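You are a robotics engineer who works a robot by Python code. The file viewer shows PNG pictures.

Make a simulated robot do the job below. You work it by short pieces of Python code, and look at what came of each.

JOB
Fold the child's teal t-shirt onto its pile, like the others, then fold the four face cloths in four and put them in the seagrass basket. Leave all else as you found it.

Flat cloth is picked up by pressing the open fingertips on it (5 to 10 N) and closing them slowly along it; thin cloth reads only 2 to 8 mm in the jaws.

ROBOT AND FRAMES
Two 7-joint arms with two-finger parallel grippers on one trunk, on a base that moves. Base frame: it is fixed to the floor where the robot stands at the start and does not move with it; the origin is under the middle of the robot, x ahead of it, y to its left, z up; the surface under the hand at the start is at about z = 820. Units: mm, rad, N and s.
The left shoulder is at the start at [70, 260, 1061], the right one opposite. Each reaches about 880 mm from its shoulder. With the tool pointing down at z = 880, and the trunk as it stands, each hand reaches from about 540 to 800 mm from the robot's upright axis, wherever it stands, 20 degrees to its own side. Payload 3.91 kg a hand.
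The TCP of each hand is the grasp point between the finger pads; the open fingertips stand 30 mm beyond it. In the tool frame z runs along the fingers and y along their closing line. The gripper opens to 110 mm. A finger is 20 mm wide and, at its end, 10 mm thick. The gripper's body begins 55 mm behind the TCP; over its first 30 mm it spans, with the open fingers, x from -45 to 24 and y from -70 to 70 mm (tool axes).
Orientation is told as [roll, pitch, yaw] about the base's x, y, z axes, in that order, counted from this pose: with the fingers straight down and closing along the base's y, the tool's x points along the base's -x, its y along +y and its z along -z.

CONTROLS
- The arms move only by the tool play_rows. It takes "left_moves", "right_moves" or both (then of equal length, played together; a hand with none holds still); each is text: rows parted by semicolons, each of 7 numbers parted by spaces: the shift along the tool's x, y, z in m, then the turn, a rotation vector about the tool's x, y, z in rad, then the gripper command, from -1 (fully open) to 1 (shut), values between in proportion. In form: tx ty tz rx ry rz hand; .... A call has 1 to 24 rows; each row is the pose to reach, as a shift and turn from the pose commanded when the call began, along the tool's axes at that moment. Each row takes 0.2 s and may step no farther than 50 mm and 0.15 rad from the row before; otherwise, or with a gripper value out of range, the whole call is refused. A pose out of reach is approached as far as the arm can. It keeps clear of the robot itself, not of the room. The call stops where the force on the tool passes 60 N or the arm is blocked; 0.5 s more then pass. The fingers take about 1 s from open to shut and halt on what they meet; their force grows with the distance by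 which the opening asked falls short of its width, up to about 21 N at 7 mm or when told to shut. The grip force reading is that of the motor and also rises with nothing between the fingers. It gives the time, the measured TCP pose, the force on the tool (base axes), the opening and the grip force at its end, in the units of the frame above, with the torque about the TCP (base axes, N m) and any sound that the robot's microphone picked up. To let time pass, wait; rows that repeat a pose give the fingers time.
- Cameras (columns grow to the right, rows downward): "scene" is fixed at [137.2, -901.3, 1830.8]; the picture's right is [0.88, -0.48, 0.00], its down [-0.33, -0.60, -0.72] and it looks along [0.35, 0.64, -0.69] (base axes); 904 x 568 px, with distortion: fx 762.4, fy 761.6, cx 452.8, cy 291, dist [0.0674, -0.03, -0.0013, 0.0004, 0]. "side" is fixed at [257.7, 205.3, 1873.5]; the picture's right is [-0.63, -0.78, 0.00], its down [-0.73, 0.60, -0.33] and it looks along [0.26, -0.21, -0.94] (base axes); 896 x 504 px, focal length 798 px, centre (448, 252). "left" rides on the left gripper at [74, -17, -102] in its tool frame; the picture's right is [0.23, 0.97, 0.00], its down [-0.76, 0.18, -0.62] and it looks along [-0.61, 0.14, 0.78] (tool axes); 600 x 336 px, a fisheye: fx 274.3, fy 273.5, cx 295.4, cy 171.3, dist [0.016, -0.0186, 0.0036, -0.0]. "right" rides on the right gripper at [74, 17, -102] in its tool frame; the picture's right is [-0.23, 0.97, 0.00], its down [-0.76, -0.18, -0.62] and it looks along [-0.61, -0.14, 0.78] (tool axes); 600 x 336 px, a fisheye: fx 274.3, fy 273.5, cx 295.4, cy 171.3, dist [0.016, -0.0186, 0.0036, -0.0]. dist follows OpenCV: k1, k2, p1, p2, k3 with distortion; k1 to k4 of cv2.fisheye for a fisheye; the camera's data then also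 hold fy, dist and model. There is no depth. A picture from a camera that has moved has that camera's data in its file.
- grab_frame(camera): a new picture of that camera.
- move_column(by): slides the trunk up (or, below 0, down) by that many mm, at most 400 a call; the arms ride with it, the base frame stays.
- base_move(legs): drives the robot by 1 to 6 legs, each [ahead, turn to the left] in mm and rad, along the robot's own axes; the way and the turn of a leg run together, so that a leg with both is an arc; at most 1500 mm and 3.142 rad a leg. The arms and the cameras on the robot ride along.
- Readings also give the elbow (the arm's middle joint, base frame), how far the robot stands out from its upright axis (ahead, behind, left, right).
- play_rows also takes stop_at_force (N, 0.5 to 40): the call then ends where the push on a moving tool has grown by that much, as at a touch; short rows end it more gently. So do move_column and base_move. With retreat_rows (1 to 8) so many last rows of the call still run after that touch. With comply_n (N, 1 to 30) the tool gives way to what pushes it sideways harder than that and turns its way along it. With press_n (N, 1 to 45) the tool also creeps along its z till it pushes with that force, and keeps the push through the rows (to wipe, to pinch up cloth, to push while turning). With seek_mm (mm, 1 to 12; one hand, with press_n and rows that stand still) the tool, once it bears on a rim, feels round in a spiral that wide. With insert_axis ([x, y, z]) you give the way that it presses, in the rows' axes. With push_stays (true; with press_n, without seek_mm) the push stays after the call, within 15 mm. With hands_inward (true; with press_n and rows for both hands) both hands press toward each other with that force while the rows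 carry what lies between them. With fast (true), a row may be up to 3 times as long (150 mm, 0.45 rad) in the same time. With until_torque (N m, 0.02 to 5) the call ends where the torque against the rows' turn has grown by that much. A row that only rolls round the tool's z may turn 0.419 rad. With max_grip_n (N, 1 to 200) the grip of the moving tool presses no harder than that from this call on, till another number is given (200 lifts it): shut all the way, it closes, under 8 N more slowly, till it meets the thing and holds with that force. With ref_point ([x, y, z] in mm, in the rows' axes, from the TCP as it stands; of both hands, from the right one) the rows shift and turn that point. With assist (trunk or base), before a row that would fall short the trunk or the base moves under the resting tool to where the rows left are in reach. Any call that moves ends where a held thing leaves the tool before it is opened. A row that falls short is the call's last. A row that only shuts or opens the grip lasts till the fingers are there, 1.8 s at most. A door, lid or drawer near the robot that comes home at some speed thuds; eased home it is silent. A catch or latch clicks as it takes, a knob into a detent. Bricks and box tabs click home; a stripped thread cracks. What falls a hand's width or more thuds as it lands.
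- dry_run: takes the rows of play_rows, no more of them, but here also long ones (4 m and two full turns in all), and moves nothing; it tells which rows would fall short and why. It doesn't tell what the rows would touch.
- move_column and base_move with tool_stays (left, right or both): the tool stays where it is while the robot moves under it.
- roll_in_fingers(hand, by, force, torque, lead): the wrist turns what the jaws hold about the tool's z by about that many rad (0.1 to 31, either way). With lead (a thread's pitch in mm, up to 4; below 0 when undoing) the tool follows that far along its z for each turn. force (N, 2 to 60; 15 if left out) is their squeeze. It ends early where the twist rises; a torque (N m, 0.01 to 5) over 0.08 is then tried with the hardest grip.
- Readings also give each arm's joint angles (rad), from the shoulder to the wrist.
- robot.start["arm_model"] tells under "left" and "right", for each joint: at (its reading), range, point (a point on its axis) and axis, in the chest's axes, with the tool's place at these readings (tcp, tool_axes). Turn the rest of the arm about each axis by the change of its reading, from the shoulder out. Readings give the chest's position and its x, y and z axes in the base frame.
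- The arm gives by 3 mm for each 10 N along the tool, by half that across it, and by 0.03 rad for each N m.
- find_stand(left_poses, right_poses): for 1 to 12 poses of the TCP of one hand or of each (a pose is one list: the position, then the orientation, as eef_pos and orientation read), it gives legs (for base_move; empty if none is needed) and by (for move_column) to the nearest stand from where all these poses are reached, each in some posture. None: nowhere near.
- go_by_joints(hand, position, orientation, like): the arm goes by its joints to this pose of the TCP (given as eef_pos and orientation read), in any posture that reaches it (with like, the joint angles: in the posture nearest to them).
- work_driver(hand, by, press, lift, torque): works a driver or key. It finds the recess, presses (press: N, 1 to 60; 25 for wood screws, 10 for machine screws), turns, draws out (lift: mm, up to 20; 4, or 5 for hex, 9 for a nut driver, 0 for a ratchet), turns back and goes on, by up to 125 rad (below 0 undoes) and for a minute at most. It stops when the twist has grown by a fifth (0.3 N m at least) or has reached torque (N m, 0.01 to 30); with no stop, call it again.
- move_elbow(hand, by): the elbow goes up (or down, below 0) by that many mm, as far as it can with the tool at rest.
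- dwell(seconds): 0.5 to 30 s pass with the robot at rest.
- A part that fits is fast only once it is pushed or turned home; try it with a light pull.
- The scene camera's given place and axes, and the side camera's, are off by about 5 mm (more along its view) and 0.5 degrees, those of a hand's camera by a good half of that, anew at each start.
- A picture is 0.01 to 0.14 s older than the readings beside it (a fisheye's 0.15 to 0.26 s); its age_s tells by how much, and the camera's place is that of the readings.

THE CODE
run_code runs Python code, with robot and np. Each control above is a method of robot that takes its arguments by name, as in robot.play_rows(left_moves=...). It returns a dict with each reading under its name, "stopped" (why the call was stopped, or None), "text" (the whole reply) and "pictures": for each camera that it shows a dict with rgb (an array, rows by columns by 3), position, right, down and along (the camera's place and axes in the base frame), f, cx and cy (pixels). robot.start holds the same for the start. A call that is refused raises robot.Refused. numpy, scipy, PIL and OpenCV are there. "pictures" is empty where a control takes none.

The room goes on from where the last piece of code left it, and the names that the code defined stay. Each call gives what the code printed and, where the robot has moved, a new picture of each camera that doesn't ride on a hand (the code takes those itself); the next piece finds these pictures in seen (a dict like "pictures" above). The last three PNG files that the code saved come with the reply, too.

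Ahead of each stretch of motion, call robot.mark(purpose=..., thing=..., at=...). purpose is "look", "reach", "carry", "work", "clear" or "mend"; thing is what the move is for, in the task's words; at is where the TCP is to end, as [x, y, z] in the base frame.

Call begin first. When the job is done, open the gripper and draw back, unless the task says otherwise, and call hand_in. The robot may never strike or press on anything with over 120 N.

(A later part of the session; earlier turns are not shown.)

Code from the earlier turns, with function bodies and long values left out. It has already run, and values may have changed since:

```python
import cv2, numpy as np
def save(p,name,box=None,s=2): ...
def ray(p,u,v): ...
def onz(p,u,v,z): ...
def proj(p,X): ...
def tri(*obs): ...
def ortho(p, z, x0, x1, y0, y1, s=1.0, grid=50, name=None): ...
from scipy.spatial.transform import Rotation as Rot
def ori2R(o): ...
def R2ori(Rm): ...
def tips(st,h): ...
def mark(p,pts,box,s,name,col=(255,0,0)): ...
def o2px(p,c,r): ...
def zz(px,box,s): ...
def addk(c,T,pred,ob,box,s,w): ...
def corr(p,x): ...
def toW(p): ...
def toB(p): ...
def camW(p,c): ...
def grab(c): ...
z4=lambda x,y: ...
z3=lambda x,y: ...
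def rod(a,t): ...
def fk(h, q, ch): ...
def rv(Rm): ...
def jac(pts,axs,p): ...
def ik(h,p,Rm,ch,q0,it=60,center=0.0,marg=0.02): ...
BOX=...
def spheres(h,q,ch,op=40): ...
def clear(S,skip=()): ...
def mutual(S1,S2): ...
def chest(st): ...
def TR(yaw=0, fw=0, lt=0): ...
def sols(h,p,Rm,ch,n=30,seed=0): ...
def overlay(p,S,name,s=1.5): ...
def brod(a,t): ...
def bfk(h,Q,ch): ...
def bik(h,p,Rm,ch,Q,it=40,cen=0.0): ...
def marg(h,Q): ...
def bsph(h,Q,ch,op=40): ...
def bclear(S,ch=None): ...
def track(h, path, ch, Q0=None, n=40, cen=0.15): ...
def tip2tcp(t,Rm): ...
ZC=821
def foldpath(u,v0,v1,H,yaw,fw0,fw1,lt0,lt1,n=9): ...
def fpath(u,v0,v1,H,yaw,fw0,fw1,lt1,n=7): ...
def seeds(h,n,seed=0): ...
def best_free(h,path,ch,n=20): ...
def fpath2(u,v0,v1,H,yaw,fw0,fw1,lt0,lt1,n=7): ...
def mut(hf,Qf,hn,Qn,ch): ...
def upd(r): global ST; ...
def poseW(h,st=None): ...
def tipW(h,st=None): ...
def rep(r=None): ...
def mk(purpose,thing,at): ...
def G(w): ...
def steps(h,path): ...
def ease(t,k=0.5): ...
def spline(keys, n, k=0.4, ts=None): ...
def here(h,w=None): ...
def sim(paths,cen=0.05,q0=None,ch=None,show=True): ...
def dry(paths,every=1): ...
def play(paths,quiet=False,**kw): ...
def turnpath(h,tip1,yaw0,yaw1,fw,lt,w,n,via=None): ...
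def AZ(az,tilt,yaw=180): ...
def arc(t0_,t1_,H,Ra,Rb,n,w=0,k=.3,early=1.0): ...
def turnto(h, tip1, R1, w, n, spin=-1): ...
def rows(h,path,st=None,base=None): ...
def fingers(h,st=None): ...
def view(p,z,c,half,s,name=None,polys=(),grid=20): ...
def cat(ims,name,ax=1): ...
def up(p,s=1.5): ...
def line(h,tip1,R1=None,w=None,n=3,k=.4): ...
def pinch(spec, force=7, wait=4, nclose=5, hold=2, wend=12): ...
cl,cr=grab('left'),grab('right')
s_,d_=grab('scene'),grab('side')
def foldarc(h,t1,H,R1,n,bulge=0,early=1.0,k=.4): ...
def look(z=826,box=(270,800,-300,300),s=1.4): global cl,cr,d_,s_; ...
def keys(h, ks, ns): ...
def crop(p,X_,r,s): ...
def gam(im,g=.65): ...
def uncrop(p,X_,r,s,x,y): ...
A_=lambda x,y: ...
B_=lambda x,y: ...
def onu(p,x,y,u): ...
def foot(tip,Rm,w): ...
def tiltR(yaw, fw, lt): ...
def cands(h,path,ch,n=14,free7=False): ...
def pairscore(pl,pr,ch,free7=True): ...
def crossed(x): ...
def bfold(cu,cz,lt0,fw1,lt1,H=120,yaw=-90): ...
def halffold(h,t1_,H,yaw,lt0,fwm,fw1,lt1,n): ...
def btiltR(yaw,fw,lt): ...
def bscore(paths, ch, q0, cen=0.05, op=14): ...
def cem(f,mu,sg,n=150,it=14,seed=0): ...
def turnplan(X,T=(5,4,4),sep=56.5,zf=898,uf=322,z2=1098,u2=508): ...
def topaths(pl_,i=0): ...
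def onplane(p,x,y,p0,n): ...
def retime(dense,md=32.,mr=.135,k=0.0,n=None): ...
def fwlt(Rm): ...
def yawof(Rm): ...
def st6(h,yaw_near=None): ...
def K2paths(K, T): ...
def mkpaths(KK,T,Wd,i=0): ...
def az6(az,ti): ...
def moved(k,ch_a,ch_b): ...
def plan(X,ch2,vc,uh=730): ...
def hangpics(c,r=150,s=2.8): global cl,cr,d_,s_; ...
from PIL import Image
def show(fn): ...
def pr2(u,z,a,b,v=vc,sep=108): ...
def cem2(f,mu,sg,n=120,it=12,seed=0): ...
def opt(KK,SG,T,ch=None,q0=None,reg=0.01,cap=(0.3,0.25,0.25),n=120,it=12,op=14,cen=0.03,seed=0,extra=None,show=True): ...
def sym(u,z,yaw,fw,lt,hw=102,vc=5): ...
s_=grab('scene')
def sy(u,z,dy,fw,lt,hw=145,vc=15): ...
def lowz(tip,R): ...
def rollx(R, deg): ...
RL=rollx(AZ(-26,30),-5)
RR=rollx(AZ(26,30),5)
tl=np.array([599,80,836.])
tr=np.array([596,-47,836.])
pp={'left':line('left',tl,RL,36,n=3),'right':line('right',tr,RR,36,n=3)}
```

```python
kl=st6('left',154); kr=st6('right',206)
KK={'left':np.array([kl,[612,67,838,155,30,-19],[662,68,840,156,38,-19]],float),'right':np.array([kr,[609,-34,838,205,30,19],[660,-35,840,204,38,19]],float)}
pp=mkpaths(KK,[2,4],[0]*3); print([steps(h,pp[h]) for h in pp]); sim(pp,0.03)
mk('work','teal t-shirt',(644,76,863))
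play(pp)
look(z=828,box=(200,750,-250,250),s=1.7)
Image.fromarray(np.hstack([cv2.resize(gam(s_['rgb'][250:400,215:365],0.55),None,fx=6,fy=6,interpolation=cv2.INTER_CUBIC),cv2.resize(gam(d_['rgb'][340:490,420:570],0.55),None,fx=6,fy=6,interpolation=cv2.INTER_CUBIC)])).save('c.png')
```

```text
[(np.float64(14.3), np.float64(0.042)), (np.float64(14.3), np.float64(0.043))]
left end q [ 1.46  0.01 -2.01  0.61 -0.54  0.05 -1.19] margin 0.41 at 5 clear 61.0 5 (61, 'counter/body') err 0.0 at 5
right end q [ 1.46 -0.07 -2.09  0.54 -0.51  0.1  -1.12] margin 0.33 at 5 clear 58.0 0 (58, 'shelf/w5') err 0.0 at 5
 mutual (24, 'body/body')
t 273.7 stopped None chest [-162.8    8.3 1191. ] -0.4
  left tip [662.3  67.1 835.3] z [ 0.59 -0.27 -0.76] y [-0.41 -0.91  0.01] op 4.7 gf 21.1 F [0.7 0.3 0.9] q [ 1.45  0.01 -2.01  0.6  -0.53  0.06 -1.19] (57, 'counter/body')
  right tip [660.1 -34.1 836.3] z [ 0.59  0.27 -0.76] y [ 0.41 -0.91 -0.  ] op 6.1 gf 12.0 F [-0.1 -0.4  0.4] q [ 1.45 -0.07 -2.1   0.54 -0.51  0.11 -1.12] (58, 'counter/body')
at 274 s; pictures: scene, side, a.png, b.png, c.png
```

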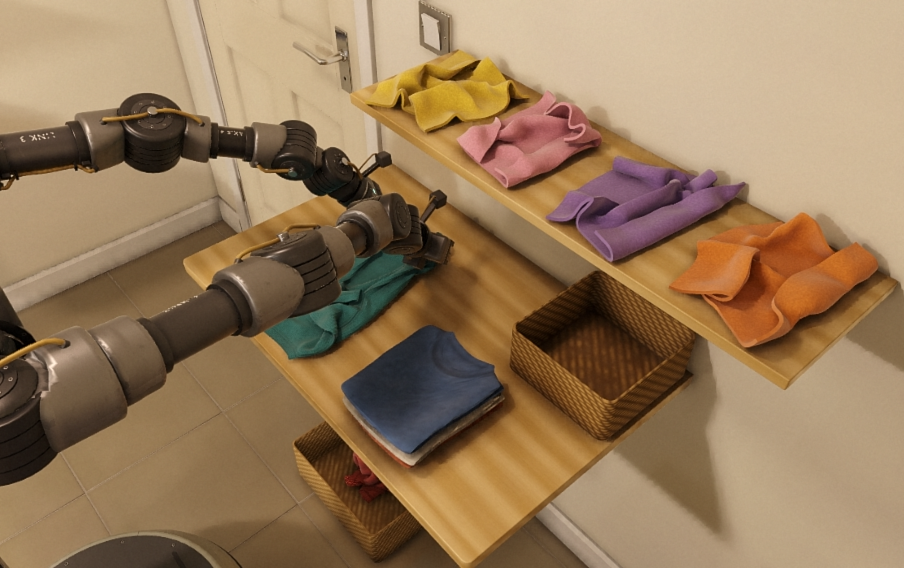

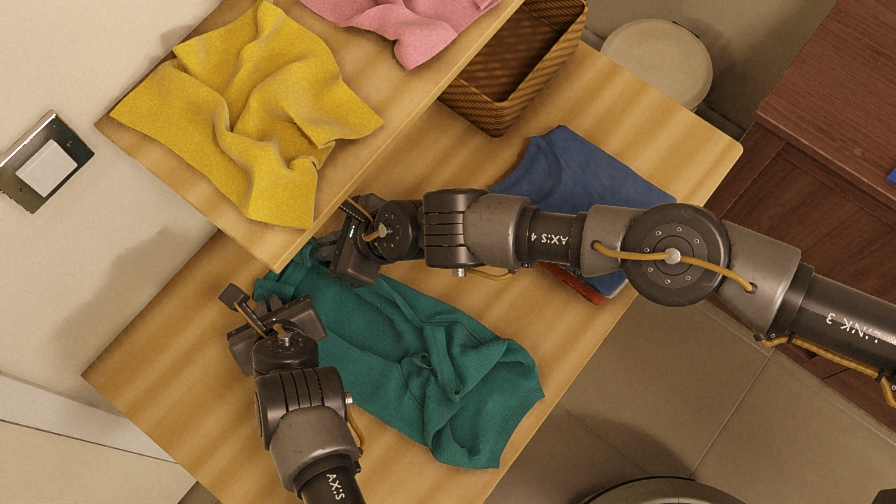

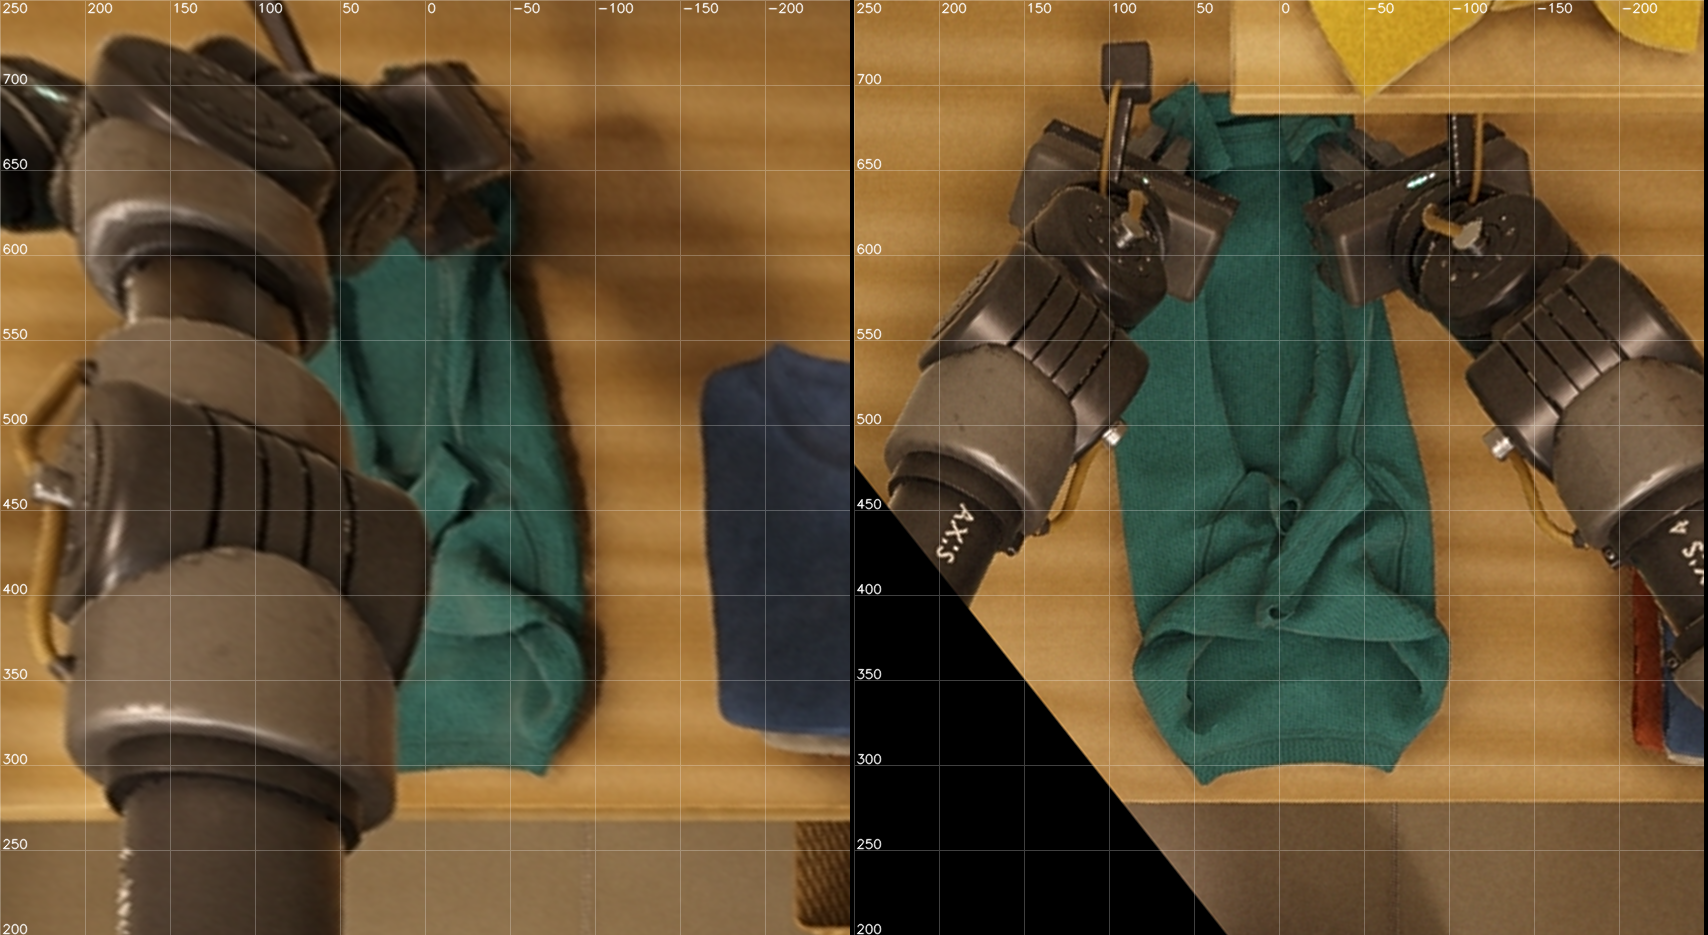

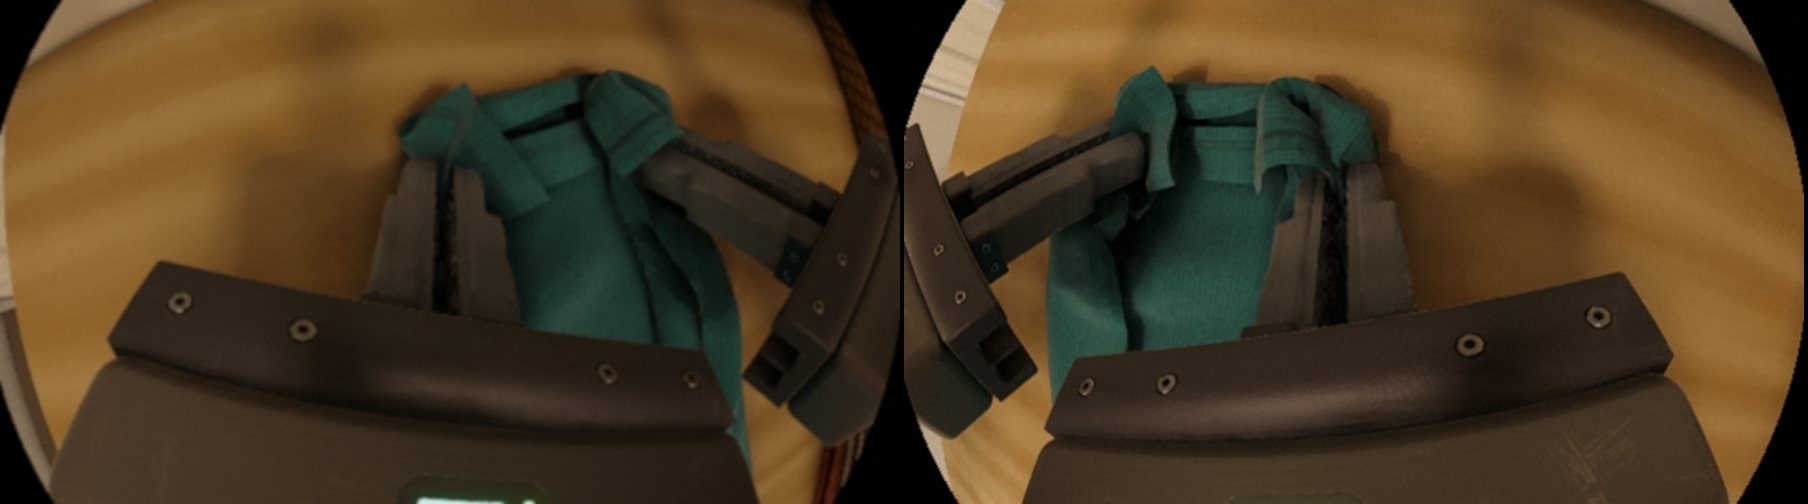

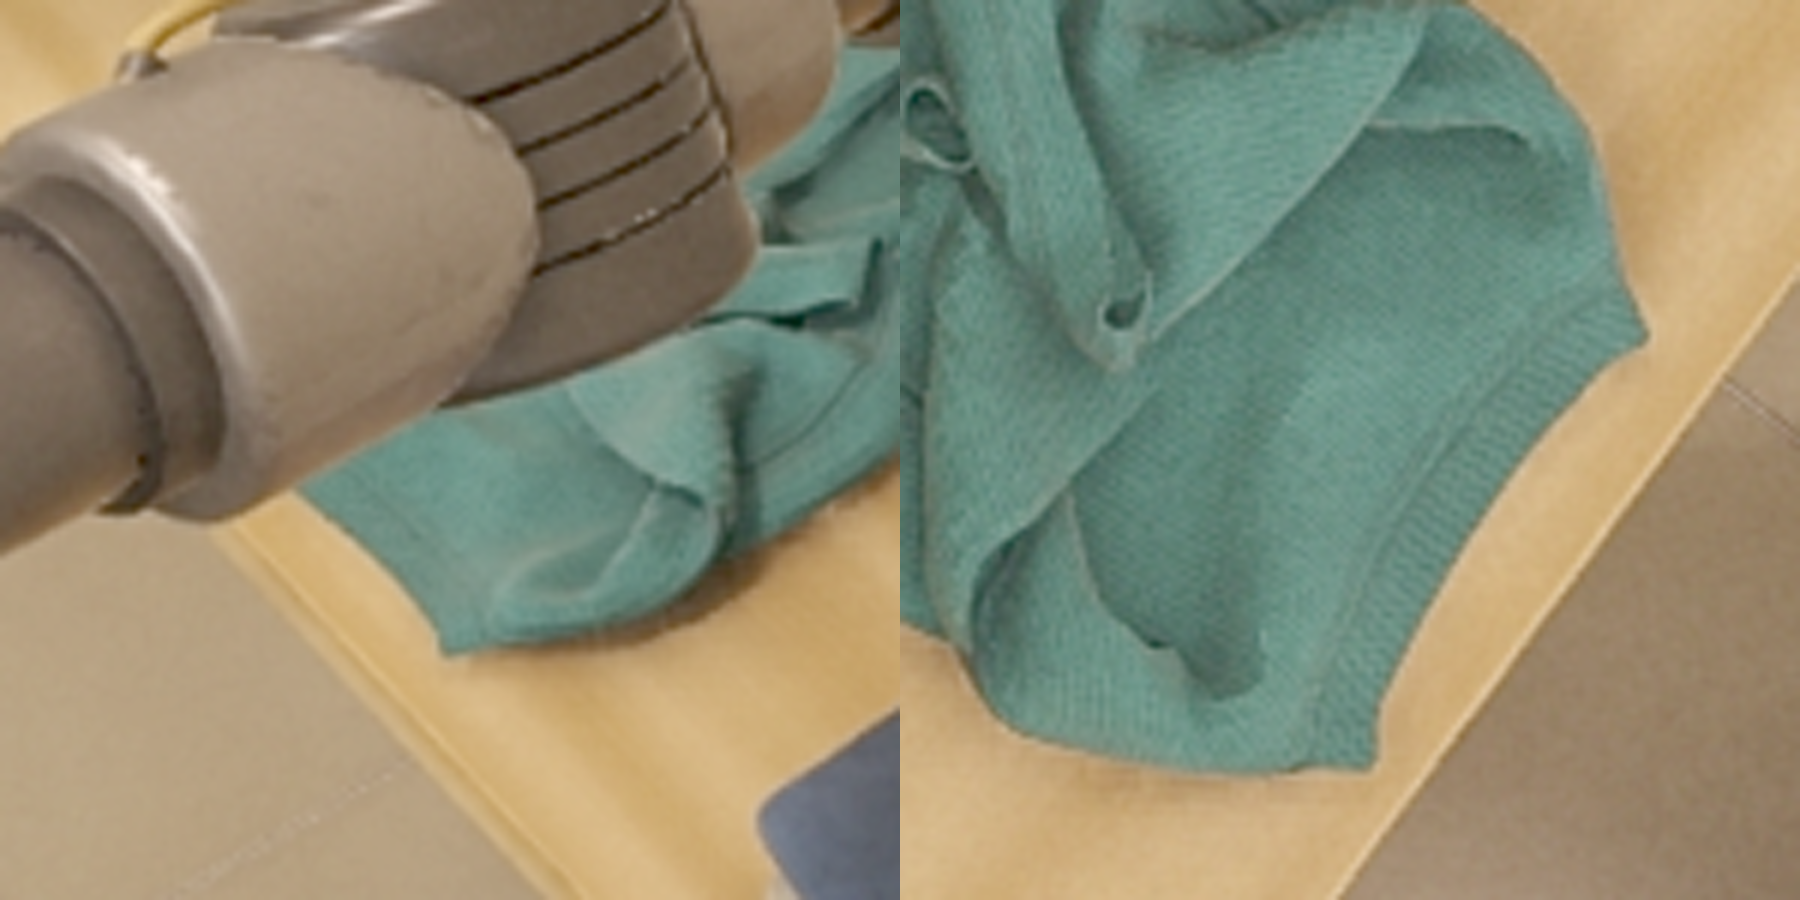

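```python
rep()
```

```text
t 273.7 stopped None chest [-162.8    8.3 1191. ] -0.4
  left tip [662.3  67.1 835.3] z [ 0.59 -0.27 -0.76] y [-0.41 -0.91  0.01] op 4.7 gf 21.1 F [0.7 0.3 0.9] q [ 1.45  0.01 -2.01  0.6  -0.53  0.06 -1.19] (57, 'counter/body')
  right tip [660.1 -34.1 836.3] z [ 0.59  0.27 -0.76] y [ 0.41 -0.91 -0.  ] op 6.1 gf 12.0 F [-0.1 -0.4  0.4] q [ 1.45 -0.07 -2.1   0.54 -0.51  0.11 -1.12] (58, 'counter/body')
at 274 s; pictures: none, as the robot has not moved
```

```python
print(BOX)
look(830,(250,800,-450,200),1.3)
Image.fromarray(cat([s_['rgb'],d_['rgb']],None,0)).save('c.png')
```

```text
{'shelf': ((556, -746, 1161), (796, 66, 1181)), 'counter': ((277, -549, 795), (796, 295, 821)), 'wall': ((796, -2000, 0), (900, 2000, 3000)), 'pile': ((300, -388, 821), (520, -200, 877)), 'basketF': ((570, -538, 821), (580, -324, 922)), 'basketL': ((570, -334, 821), (787, -324, 922)), 'basketR': ((570, -538, 821), (787, -528, 922)), 'basketB': ((777, -538, 821), (787, -324, 922)), 'switch': ((780, 85, 1220), (796, 200, 1330)), 'yellow': ((590, -140, 1181), (796, 50, 1235))}
at 274 s; pictures: a.png, b.png, c.png
```

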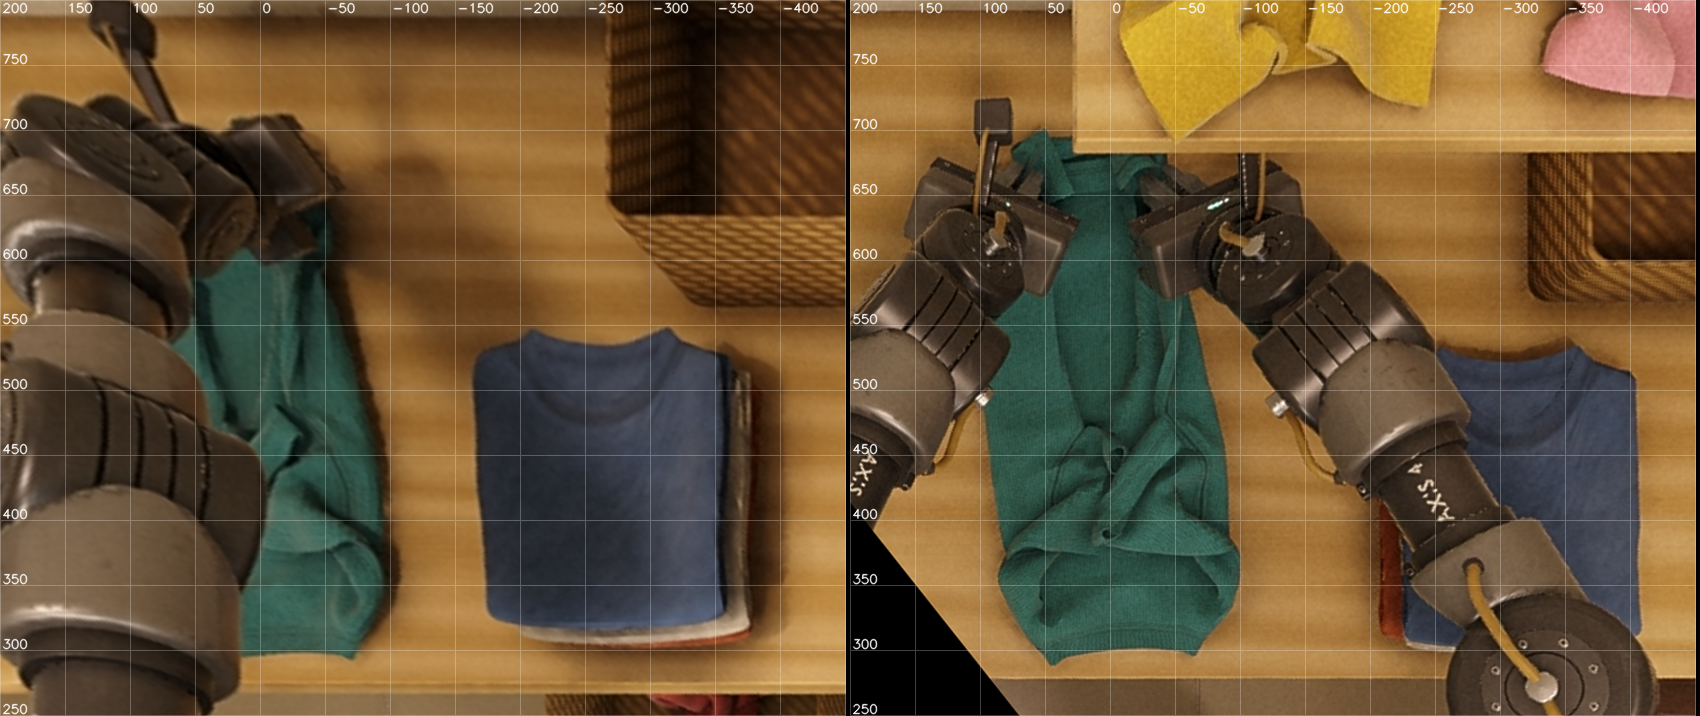

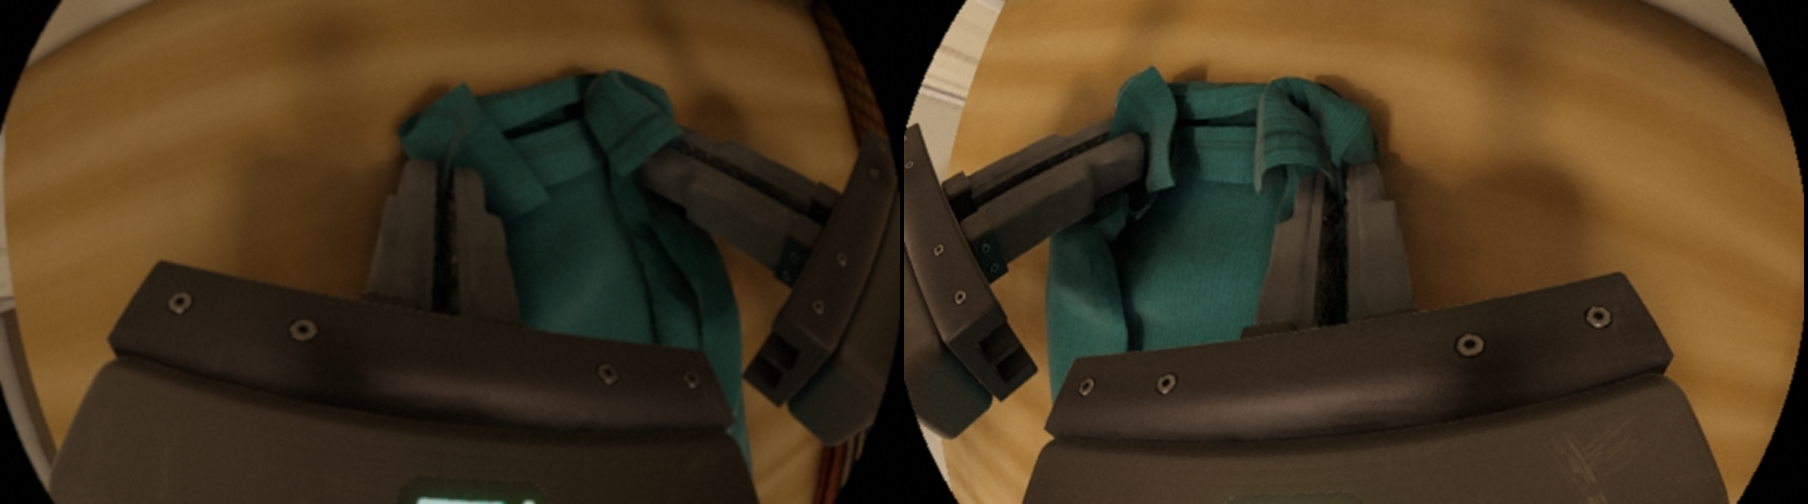

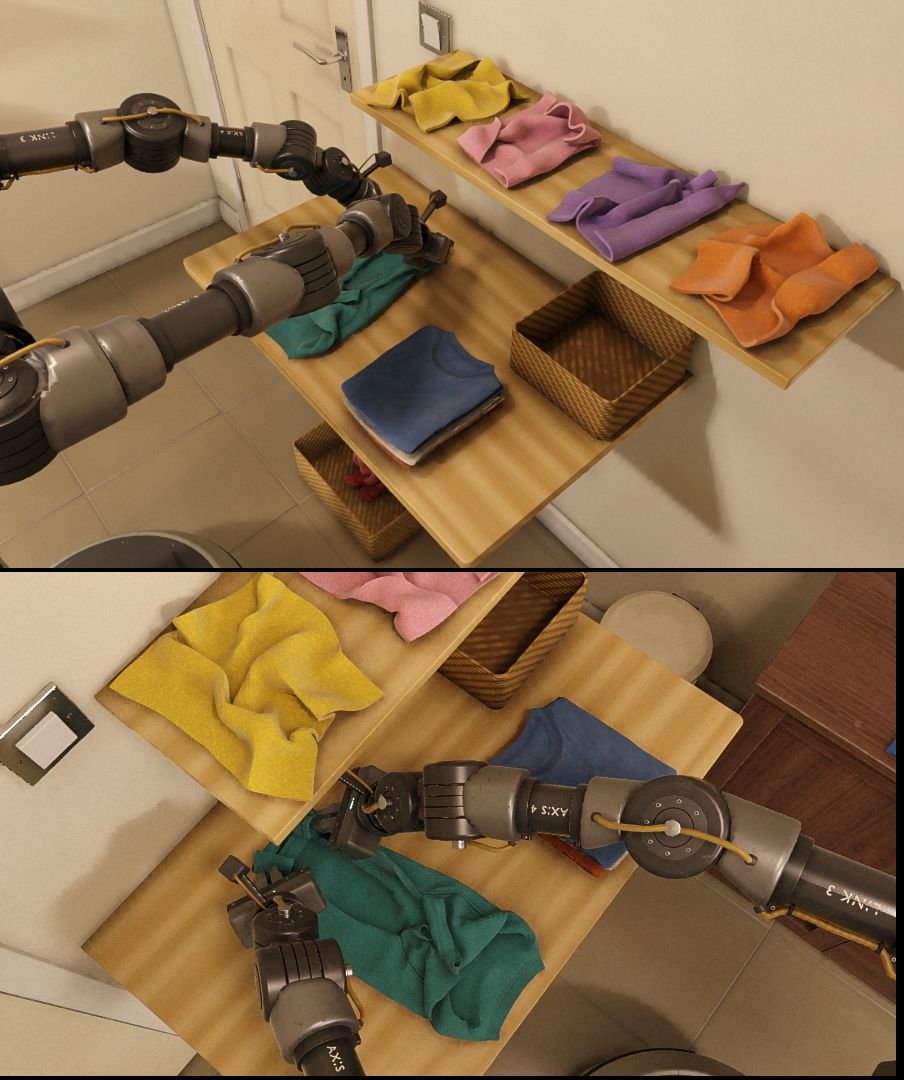

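```python
def foldpath(ti_end,az_end=24,u_end=388,z_end=863):
    P={}
    for h,s in(('left',1),('right',-1)):
        t0=tipW(h); v1=-5+s*51
        ks=[((640,t0[1]-1,893),AZ(-s*24,46),0),((570,t0[1]*0.75+v1*.25,945),AZ(-s*24,54),0),((480,t0[1]*.35+v1*.65,942),AZ(-s*az_end,(54+ti_end)/2+2),0),((415,v1,900),AZ(-s*az_end,ti_end-1),0),((u_end,v1,z_end),AZ(-s*az_end,ti_end),0)]
        P[h]=keys(h,ks,[3,3,3,3,3])
    return P
for ti in(55,62,70):
    P=foldpath(ti); print(ti,[steps(h,P[h]) for h in P]); sim(P,0.03)
print(robot.start['arm_model']['left'])
```

```text
55 [(np.float64(32.9), np.float64(0.047)), (np.float64(33.1), np.float64(0.047))]
left end q [ 1.47  0.38 -2.03  2.09 -0.45 -1.17 -0.87] margin 0.42 at 13 clear 58.0 4 (58, 'shelf/cam') err 0.0 at 14
right end q [ 1.49  0.44 -2.11  2.11 -0.27 -1.14 -1.02] margin 0.4 at 13 clear 43.0 14 (43, 'pile/body') err 0.0 at 14
 mutual (26, 'body/body')
62 [(np.float64(32.9), np.float64(0.047)), (np.float64(33.1), np.float64(0.047))]
left end q [ 1.5   0.31 -2.44  2.08  0.61 -1.24 -1.55] margin 0.13 at 14 clear 47.0 14 (47, 'counter/body') err 0.0 at 14
right end q [ 1.41  0.43 -2.34  2.1   0.67 -1.17 -1.76] margin 0.23 at 14 clear 36.0 14 (36, 'pile/body') err 0.0 at 14
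 mutual (26, 'body/body')
70 [(np.float64(32.9), np.float64(0.058)), (np.float64(33.1), np.float64(0.058))]
left end q [ 1.23  0.32 -2.37  2.02  1.36 -1.1  -2.38] margin 0.11 at 14 clear 32.0 14 (32, 'counter/body') err 0.0 at 12
right end q [ 1.21  0.41 -2.33  2.05  1.25 -1.04 -2.35] margin 0.2 at 12 clear 32.0 14 (32, 'counter/body') err 0.0 at 13
 mutual (26, 'body/body')
{'at': [2.47523, 0.82519, -2.36876, 1.83626, -1.3624, 0.52849, 2.39843], 'range': [[-1.15192, 2.96706], [-0.40143, 2.56563], [-2.56563, 2.56563], [0.03491, 2.51327], [-1.46608, 1.46608], [-2.00713, 2.00713], [-3.00197, 3.00197]], 'point': [[69.9, 187.6, 0.1], [69.9, 260.0, 0.1], [117.5, 343.4, 60.7], [255.8, 523.2, 200.8], [447.0, 390.6, 175.1], [475.8, 417.0, 108.2], [475.9, 417.0, 53.2]], 'axis': [[0.0, -1.0, -0.0002], [-0.7861, -0.0001, 0.6181], [-0.4193, -0.7346, -0.5335], [0.2237, 0.4859, -0.8449], [-0.6355, -0.5846, -0.5044], [-0.6767, 0.7362, -0.0007], [-0.0006, 0.0004, 1.0]], 'slides': [False, False, False, False, False, False, False], 'tcp': [476.0, 416.9, -81.8], 'tool_axes': [[-1.0, -0.0001, -0.0006], [-0.0001, 1.0, -0.0004], [0.0006, -0.0004, -1.0]]}
at 274 s; pictures: none, as the robot has not moved
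```

```python
import time
def foldpath(ti_end,az_end=24,u_end=388,z_end=863):
    P={}
    for h,s in(('left',1),('right',-1)):
        t0=tipW(h); v1=-5+s*52
        ks=[((638,t0[1]-1,893),AZ(-s*24,46),0),((565,t0[1]*0.75+v1*.25,945),AZ(-s*24,52),0),((470,t0[1]*.35+v1*.65,940),AZ(-s*az_end,56),0),((402,v1,898),AZ(-s*az_end,ti_end),0),((u_end,v1,z_end),AZ(-s*az_end,ti_end),0)]
        P[h]=keys(h,ks,[3,3,3,3,3])
    return P
P=foldpath(57,24,374,863); print([steps(h,P[h]) for h in P]); sim(P,0.03); dry(P)
mk('work','teal t-shirt: fold the hem half onto the shoulders',tip2tcp(*P['left'][-1][:2]))
play(P)
look(840,(250,650,-220,200),2.0)
```

```text
[(np.float64(34.3), np.float64(0.035)), (np.float64(34.4), np.float64(0.035))]
left end q [ 1.48  0.38 -2.15  2.13 -0.2  -1.25 -1.02] margin 0.38 at 13 clear 56.0 4 (56, 'shelf/cam') err 0.0 at 14
right end q [ 1.46  0.46 -2.19  2.16  0.05 -1.21 -1.27] margin 0.35 at 13 clear 40.0 14 (40, 'pile/body') err 0.0 at 14
 mutual (26, 'body/body')
dry: every row is in reach
t 277.1 stopped None chest [-162.6    7.9 1190.7] -0.4
  left tip [374.2  45.9 862.2] z [ 0.77 -0.34 -0.55] y [-0.4  -0.91 -0.  ] op 4.7 gf 21.2 F [0.8 0.3 0.2] q [ 1.51  0.35 -2.17  2.13 -0.26 -1.24 -0.92] (56, 'counter/body')
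  right tip [374.  -56.2 862.1] z [ 0.77  0.33 -0.55] y [ 0.4  -0.92  0.  ] op 6.0 gf 12.2 F [ 0.5 -0.4  0.3] q [ 1.48  0.44 -2.21  2.16  0.   -1.22 -1.21] (41, 'pile/body')
at 278 s; pictures: scene, side, a.png, b.png
```

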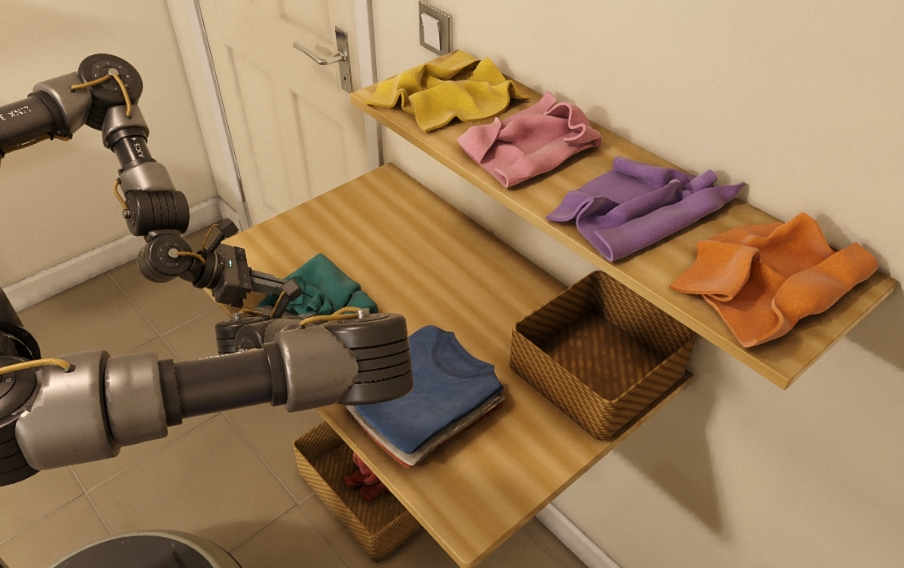

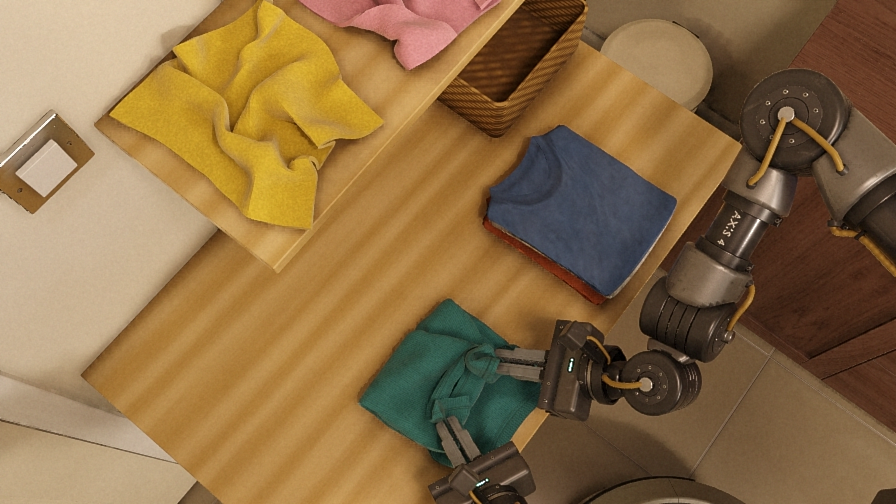

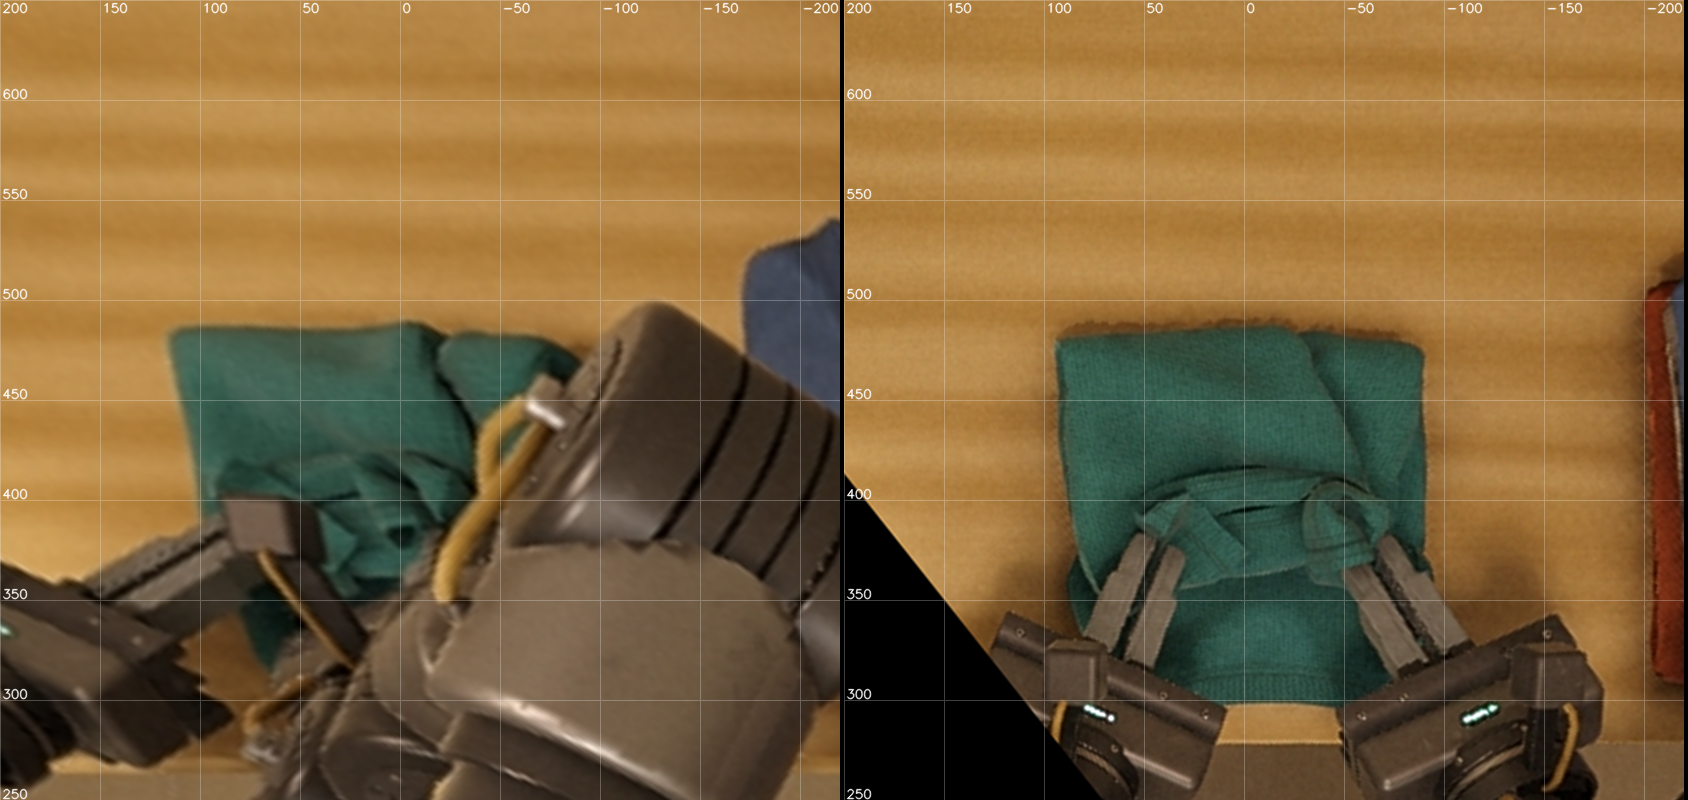

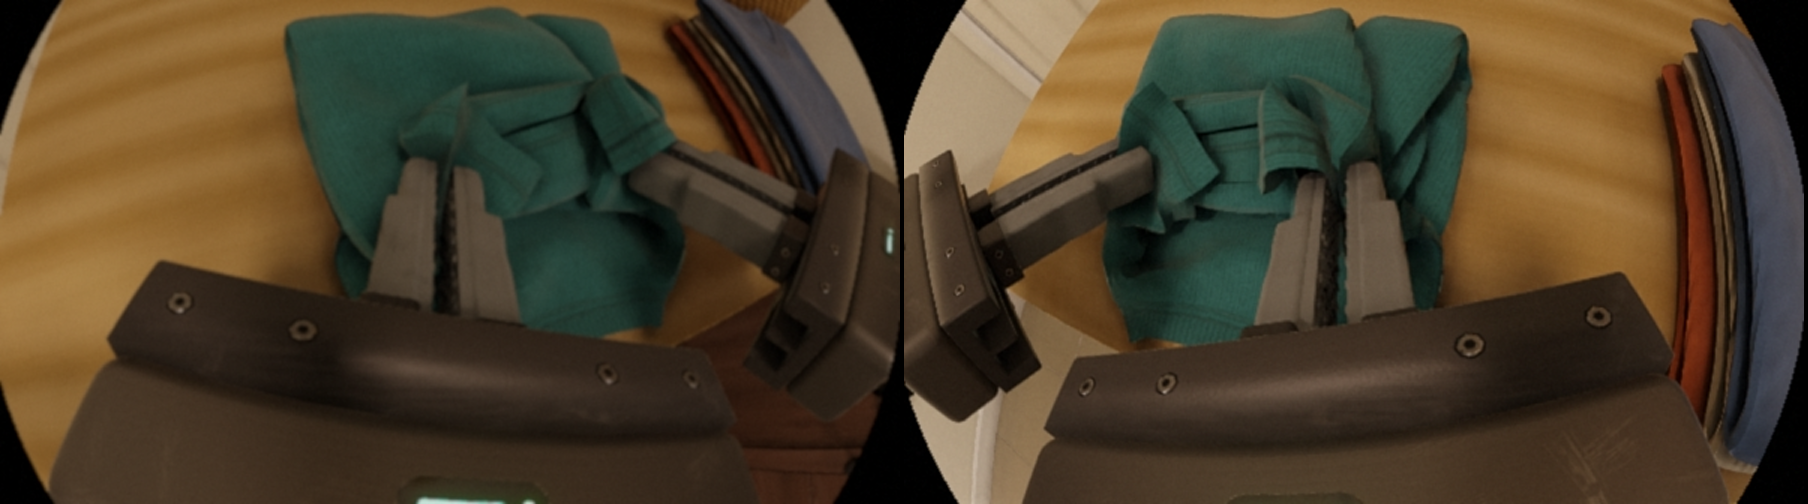

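```python
from scipy import ndimage as ndi
def sweep(cams,box,zs,s=1.0,win=13):
    best=None; C=[]
    for z in zs:
        G=[]
        for p in cams:
            g=ortho(p,z,*box,s,grid=0).astype(np.float32)@np.array([.3,.5,.2],np.float32); g=np.log(g+8)
            g=cv2.GaussianBlur(g,(0,0),1.0*s); g=g-cv2.GaussianBlur(g,(0,0),7*s); G.append(g)
        c=0;n=0
        bl=lambda a:cv2.GaussianBlur(a,(0,0),win*s/2.5)
        for i in range(len(G)):
            for j in range(i):
                c=c+bl(G[i]*G[j])/np.sqrt((bl(G[i]**2)+2e-5)*(bl(G[j]**2)+2e-5)); n+=1
        C.append(c/n)
    C=np.array(C); return np.array(zs)[C.argmax(0)],C.max(0)
def hmap(cams,box,zs,step=15,s=1.0,win=13,thr=.55):
    Z,Q=sweep(cams,box,zs,s,win); vs=np.arange(box[3]-5,box[2],-step)
    print('    ',' '.join('%4d'%v for v in vs))
    for u in np.arange(box[1]-5,box[0],-step):
        r=int((box[1]-u)*s); print('%4d'%u,' '.join(('%4d'%(Z[r,int((box[3]-v)*s)]-ZC) if Q[r,int((box[3]-v)*s)]>thr else '   .') for v in vs))
    return Z,Q
Z,Q=hmap([cl,cr],(285,505,-110,110),np.arange(815,885,1.5),step=12,win=18)
Z,Q=hmap([cl,cr,d_],(285,505,-110,110),np.arange(815,885,1.5),step=12,win=18,thr=.4)
cat([gam(ortho(p,850,285,505,-110,110,2.7,grid=20)) for p in(cl,d_,cr)],'a.png')
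```

```text
105   93   81   69   57   45   33   21    9   -3  -15  -27  -39  -51  -63  -75  -87  -99
 500   55   52   46   42   39   36   33   30   28   33   42   39   37   39   40   43   46   51
 488   54   49   45   42   37   36   33   31   30   33   43   39   37   39   40   43   46   49
 476   54   49   45   42   39   39   37   36   33   34   42   42   42   40   40   42   45   49
 464   54   52   49   45   43   42   40   40   46   57   55   48   48   45   43   48   49   51
 452   40   40   39   52   49   48   46   49   57   60   58   57   55   48   51   55    .   57
 440   39   39   39    .   60   58   58   60   63   63   63   63   46   45    .    .    .    .
 428   54    .    .    .    .    .    .    .   45   48    .    .   45   45    .    .    .    .
 416   31   33    .    .    .    .    .    .   40   49    .    .    .    .    .    .    .    .
 404   33   33    .    .    .    .    .    .   37   39    .    .    .    .    .    .    .   36
 392   58    .    .    .    .    .    .    .    .   39    .    .    .    .    .    .    .   36
 380   49    .    .    .    .    3    1    .    .    .   40    .    .    .    .    .    .    .
 368   63    .    .    .    .    .    .    .    .   16    .    .    .    .    .    .    .    0
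 356    .    .    .   -3    .    .    .    .    .   12    .    .    .    .    .    .    .    .
 344    .    .   -3   -3    .    .    6    .    .    .    .    .    .    .    .    .    .    .
 332    .    .    .    .    .    .    .    .    .   37    .   10   25   27    .    .    .    .
 320    .    .   16   19    .    .    .    .    .    .    .    .    .    .    .    .    .    .
 308    .    .    .   22   25    .    .    .    .    .    .    .    .   24   25    .    .    .
 296    .    .    .   33   31    .    .    .    .    .    .    .    .   27   27    .    .    .
      105   93   81   69   57   45   33   21    9   -3  -15  -27  -39  -51  -63  -75  -87  -99
 500   13    .   28   27   15   13   16   24   24   24   24    3    1   24   25   25   27    9
 488   55    .   33   33   33   31   52   24   48   48   49   52   30   30   30   36   39   39
 476   40   39   34   33   31   30   25   25   49   48   49   54   55   30   31   34    9    9
 464   42   40   33   36   34   31   30    .   49   49   51    .   57   57    .   36   37   37
 452   39   39   39   61    .    .    .   42    .    .   54   46   46   46    .    .    .   12
 440   37   37   -1    .    .    .    .    .    .   42    .   46   46   45   43    .    .    .
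 428   30   30   28   52    .    .    .    .   49   49   51   49   45   45    .    .    .   10
 416   31   33   33    .    .    .    .   49   49   51   54    .    .    .    .   40   42    .
 404   33   33   33    .    .    .    .   51   51   51    .    .    .    .    .    .   45   45
 392    0    .    .    .    .    .    .   51    .   45    .    .    .    .    .    .   45   45
 380    9    .    .    .    .   58   55   51   49    .    .    .    .    .    .   45   46   49
 368   54    .   52    .   46   60   55   49    .   27   25    .    .    .    .   48   51    .
 356    .   28   30   54   51    .    .    .   36   28   25    .    .    .    .    .    .    .
 344    .    .   63   58   55    .    .    .   37   12    .    .    .    .    .    .    .    .
 332    .    .    .    .    .    .    .    .   36   13   12   10   25   27    .    .    .    .
 320    .    .    .    .    .    .    .    .   18    .    .    .    .    .    .    .    .    .
 308    .    .    .    .   25    .    .    .    .    .    .    .    .    .    .    .    .    .
 296    .    .    .    .    .   33    .    .    .    .    .    .    .    .   61    .    .    .
at 278 s; pictures: a.png
```

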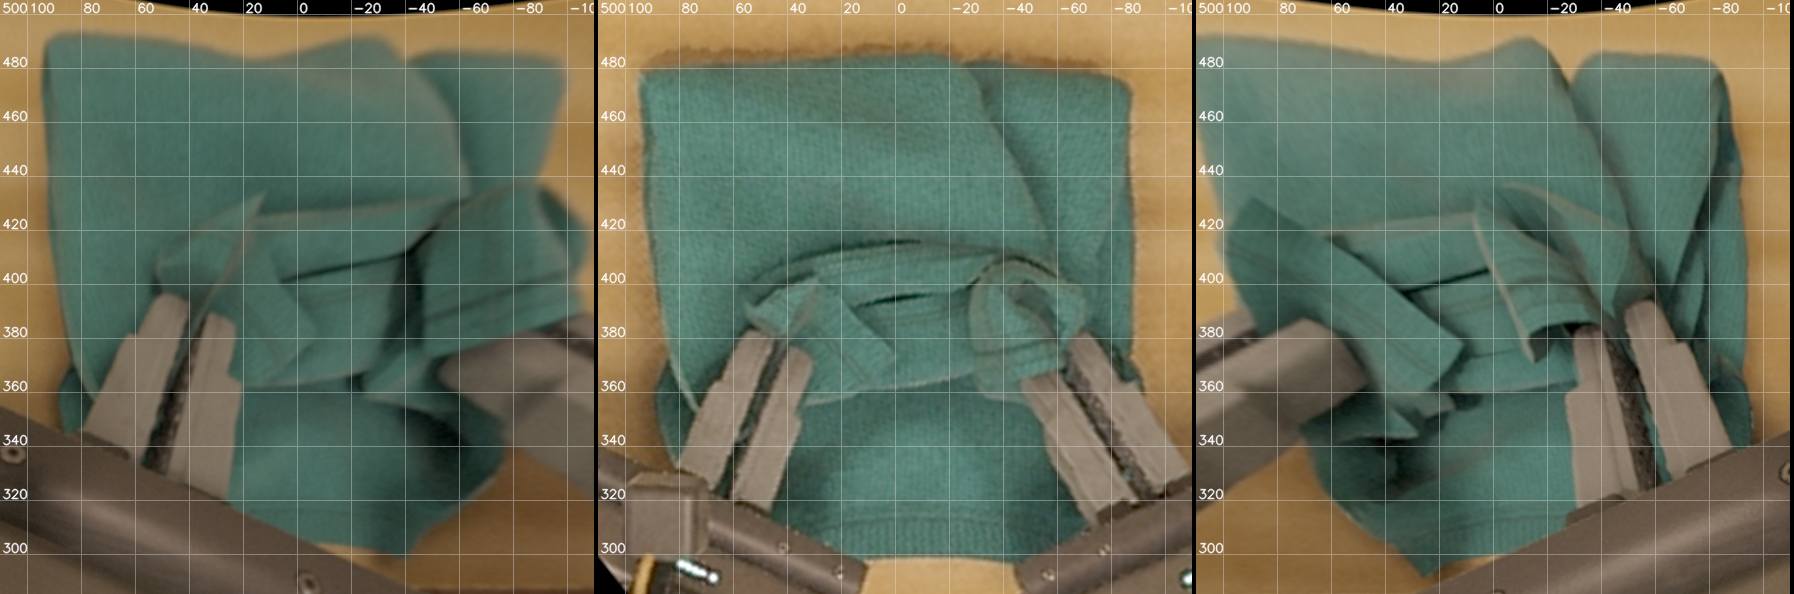

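```python
P={}
for h,s in(('left',1),('right',-1)):
    t,Rm,w=here(h)
    P[h]=[(t+np.array([0,0,-1]),Rm,22)]*3+[(t+np.array([-du,s*du*.12,-1-du*.13]),Rm,22) for du in(5,14,25,36,44)]
sim(P,0.03)
mk('work','teal t-shirt: draw the hem end out flat',tip2tcp(*P['left'][-1][:2]))
play(P)
look(850,(250,530,-150,150),2.8)
```

```text
left end q [ 1.59  0.24 -2.4   2.24 -0.06 -1.39 -0.88] margin 0.17 at 7 clear 52.0 6 (52, 'counter/body') err 0.0 at 6
right end q [ 1.17  0.38 -2.29  2.25  1.46 -1.29 -2.65] margin 0.01 at 6 clear 40.0 3 (40, 'pile/body') err 0.2 at 7
 mutual (39, 'body/body')
t 281.6 stopped None chest [-162.5    9.3 1191. ] -0.4
  left tip [329.5  51.8 854.9] z [ 0.77 -0.33 -0.55] y [-0.4  -0.91 -0.01] op 21.7 gf 0.1 F [0.7 0.6 0.2] q [ 1.57  0.24 -2.37  2.24 -0.11 -1.4  -0.87] (53, 'counter/body')
  right tip [329.9 -60.5 855.5] z [ 0.77  0.34 -0.54] y [ 0.41 -0.91  0.  ] op 22.0 gf 0.2 F [ 0.2 -0.6 -0.4] q [ 1.18  0.38 -2.31  2.25  1.44 -1.28 -2.62] (49, 'pile/body')
at 282 s; pictures: scene, side, a.png, b.png
```

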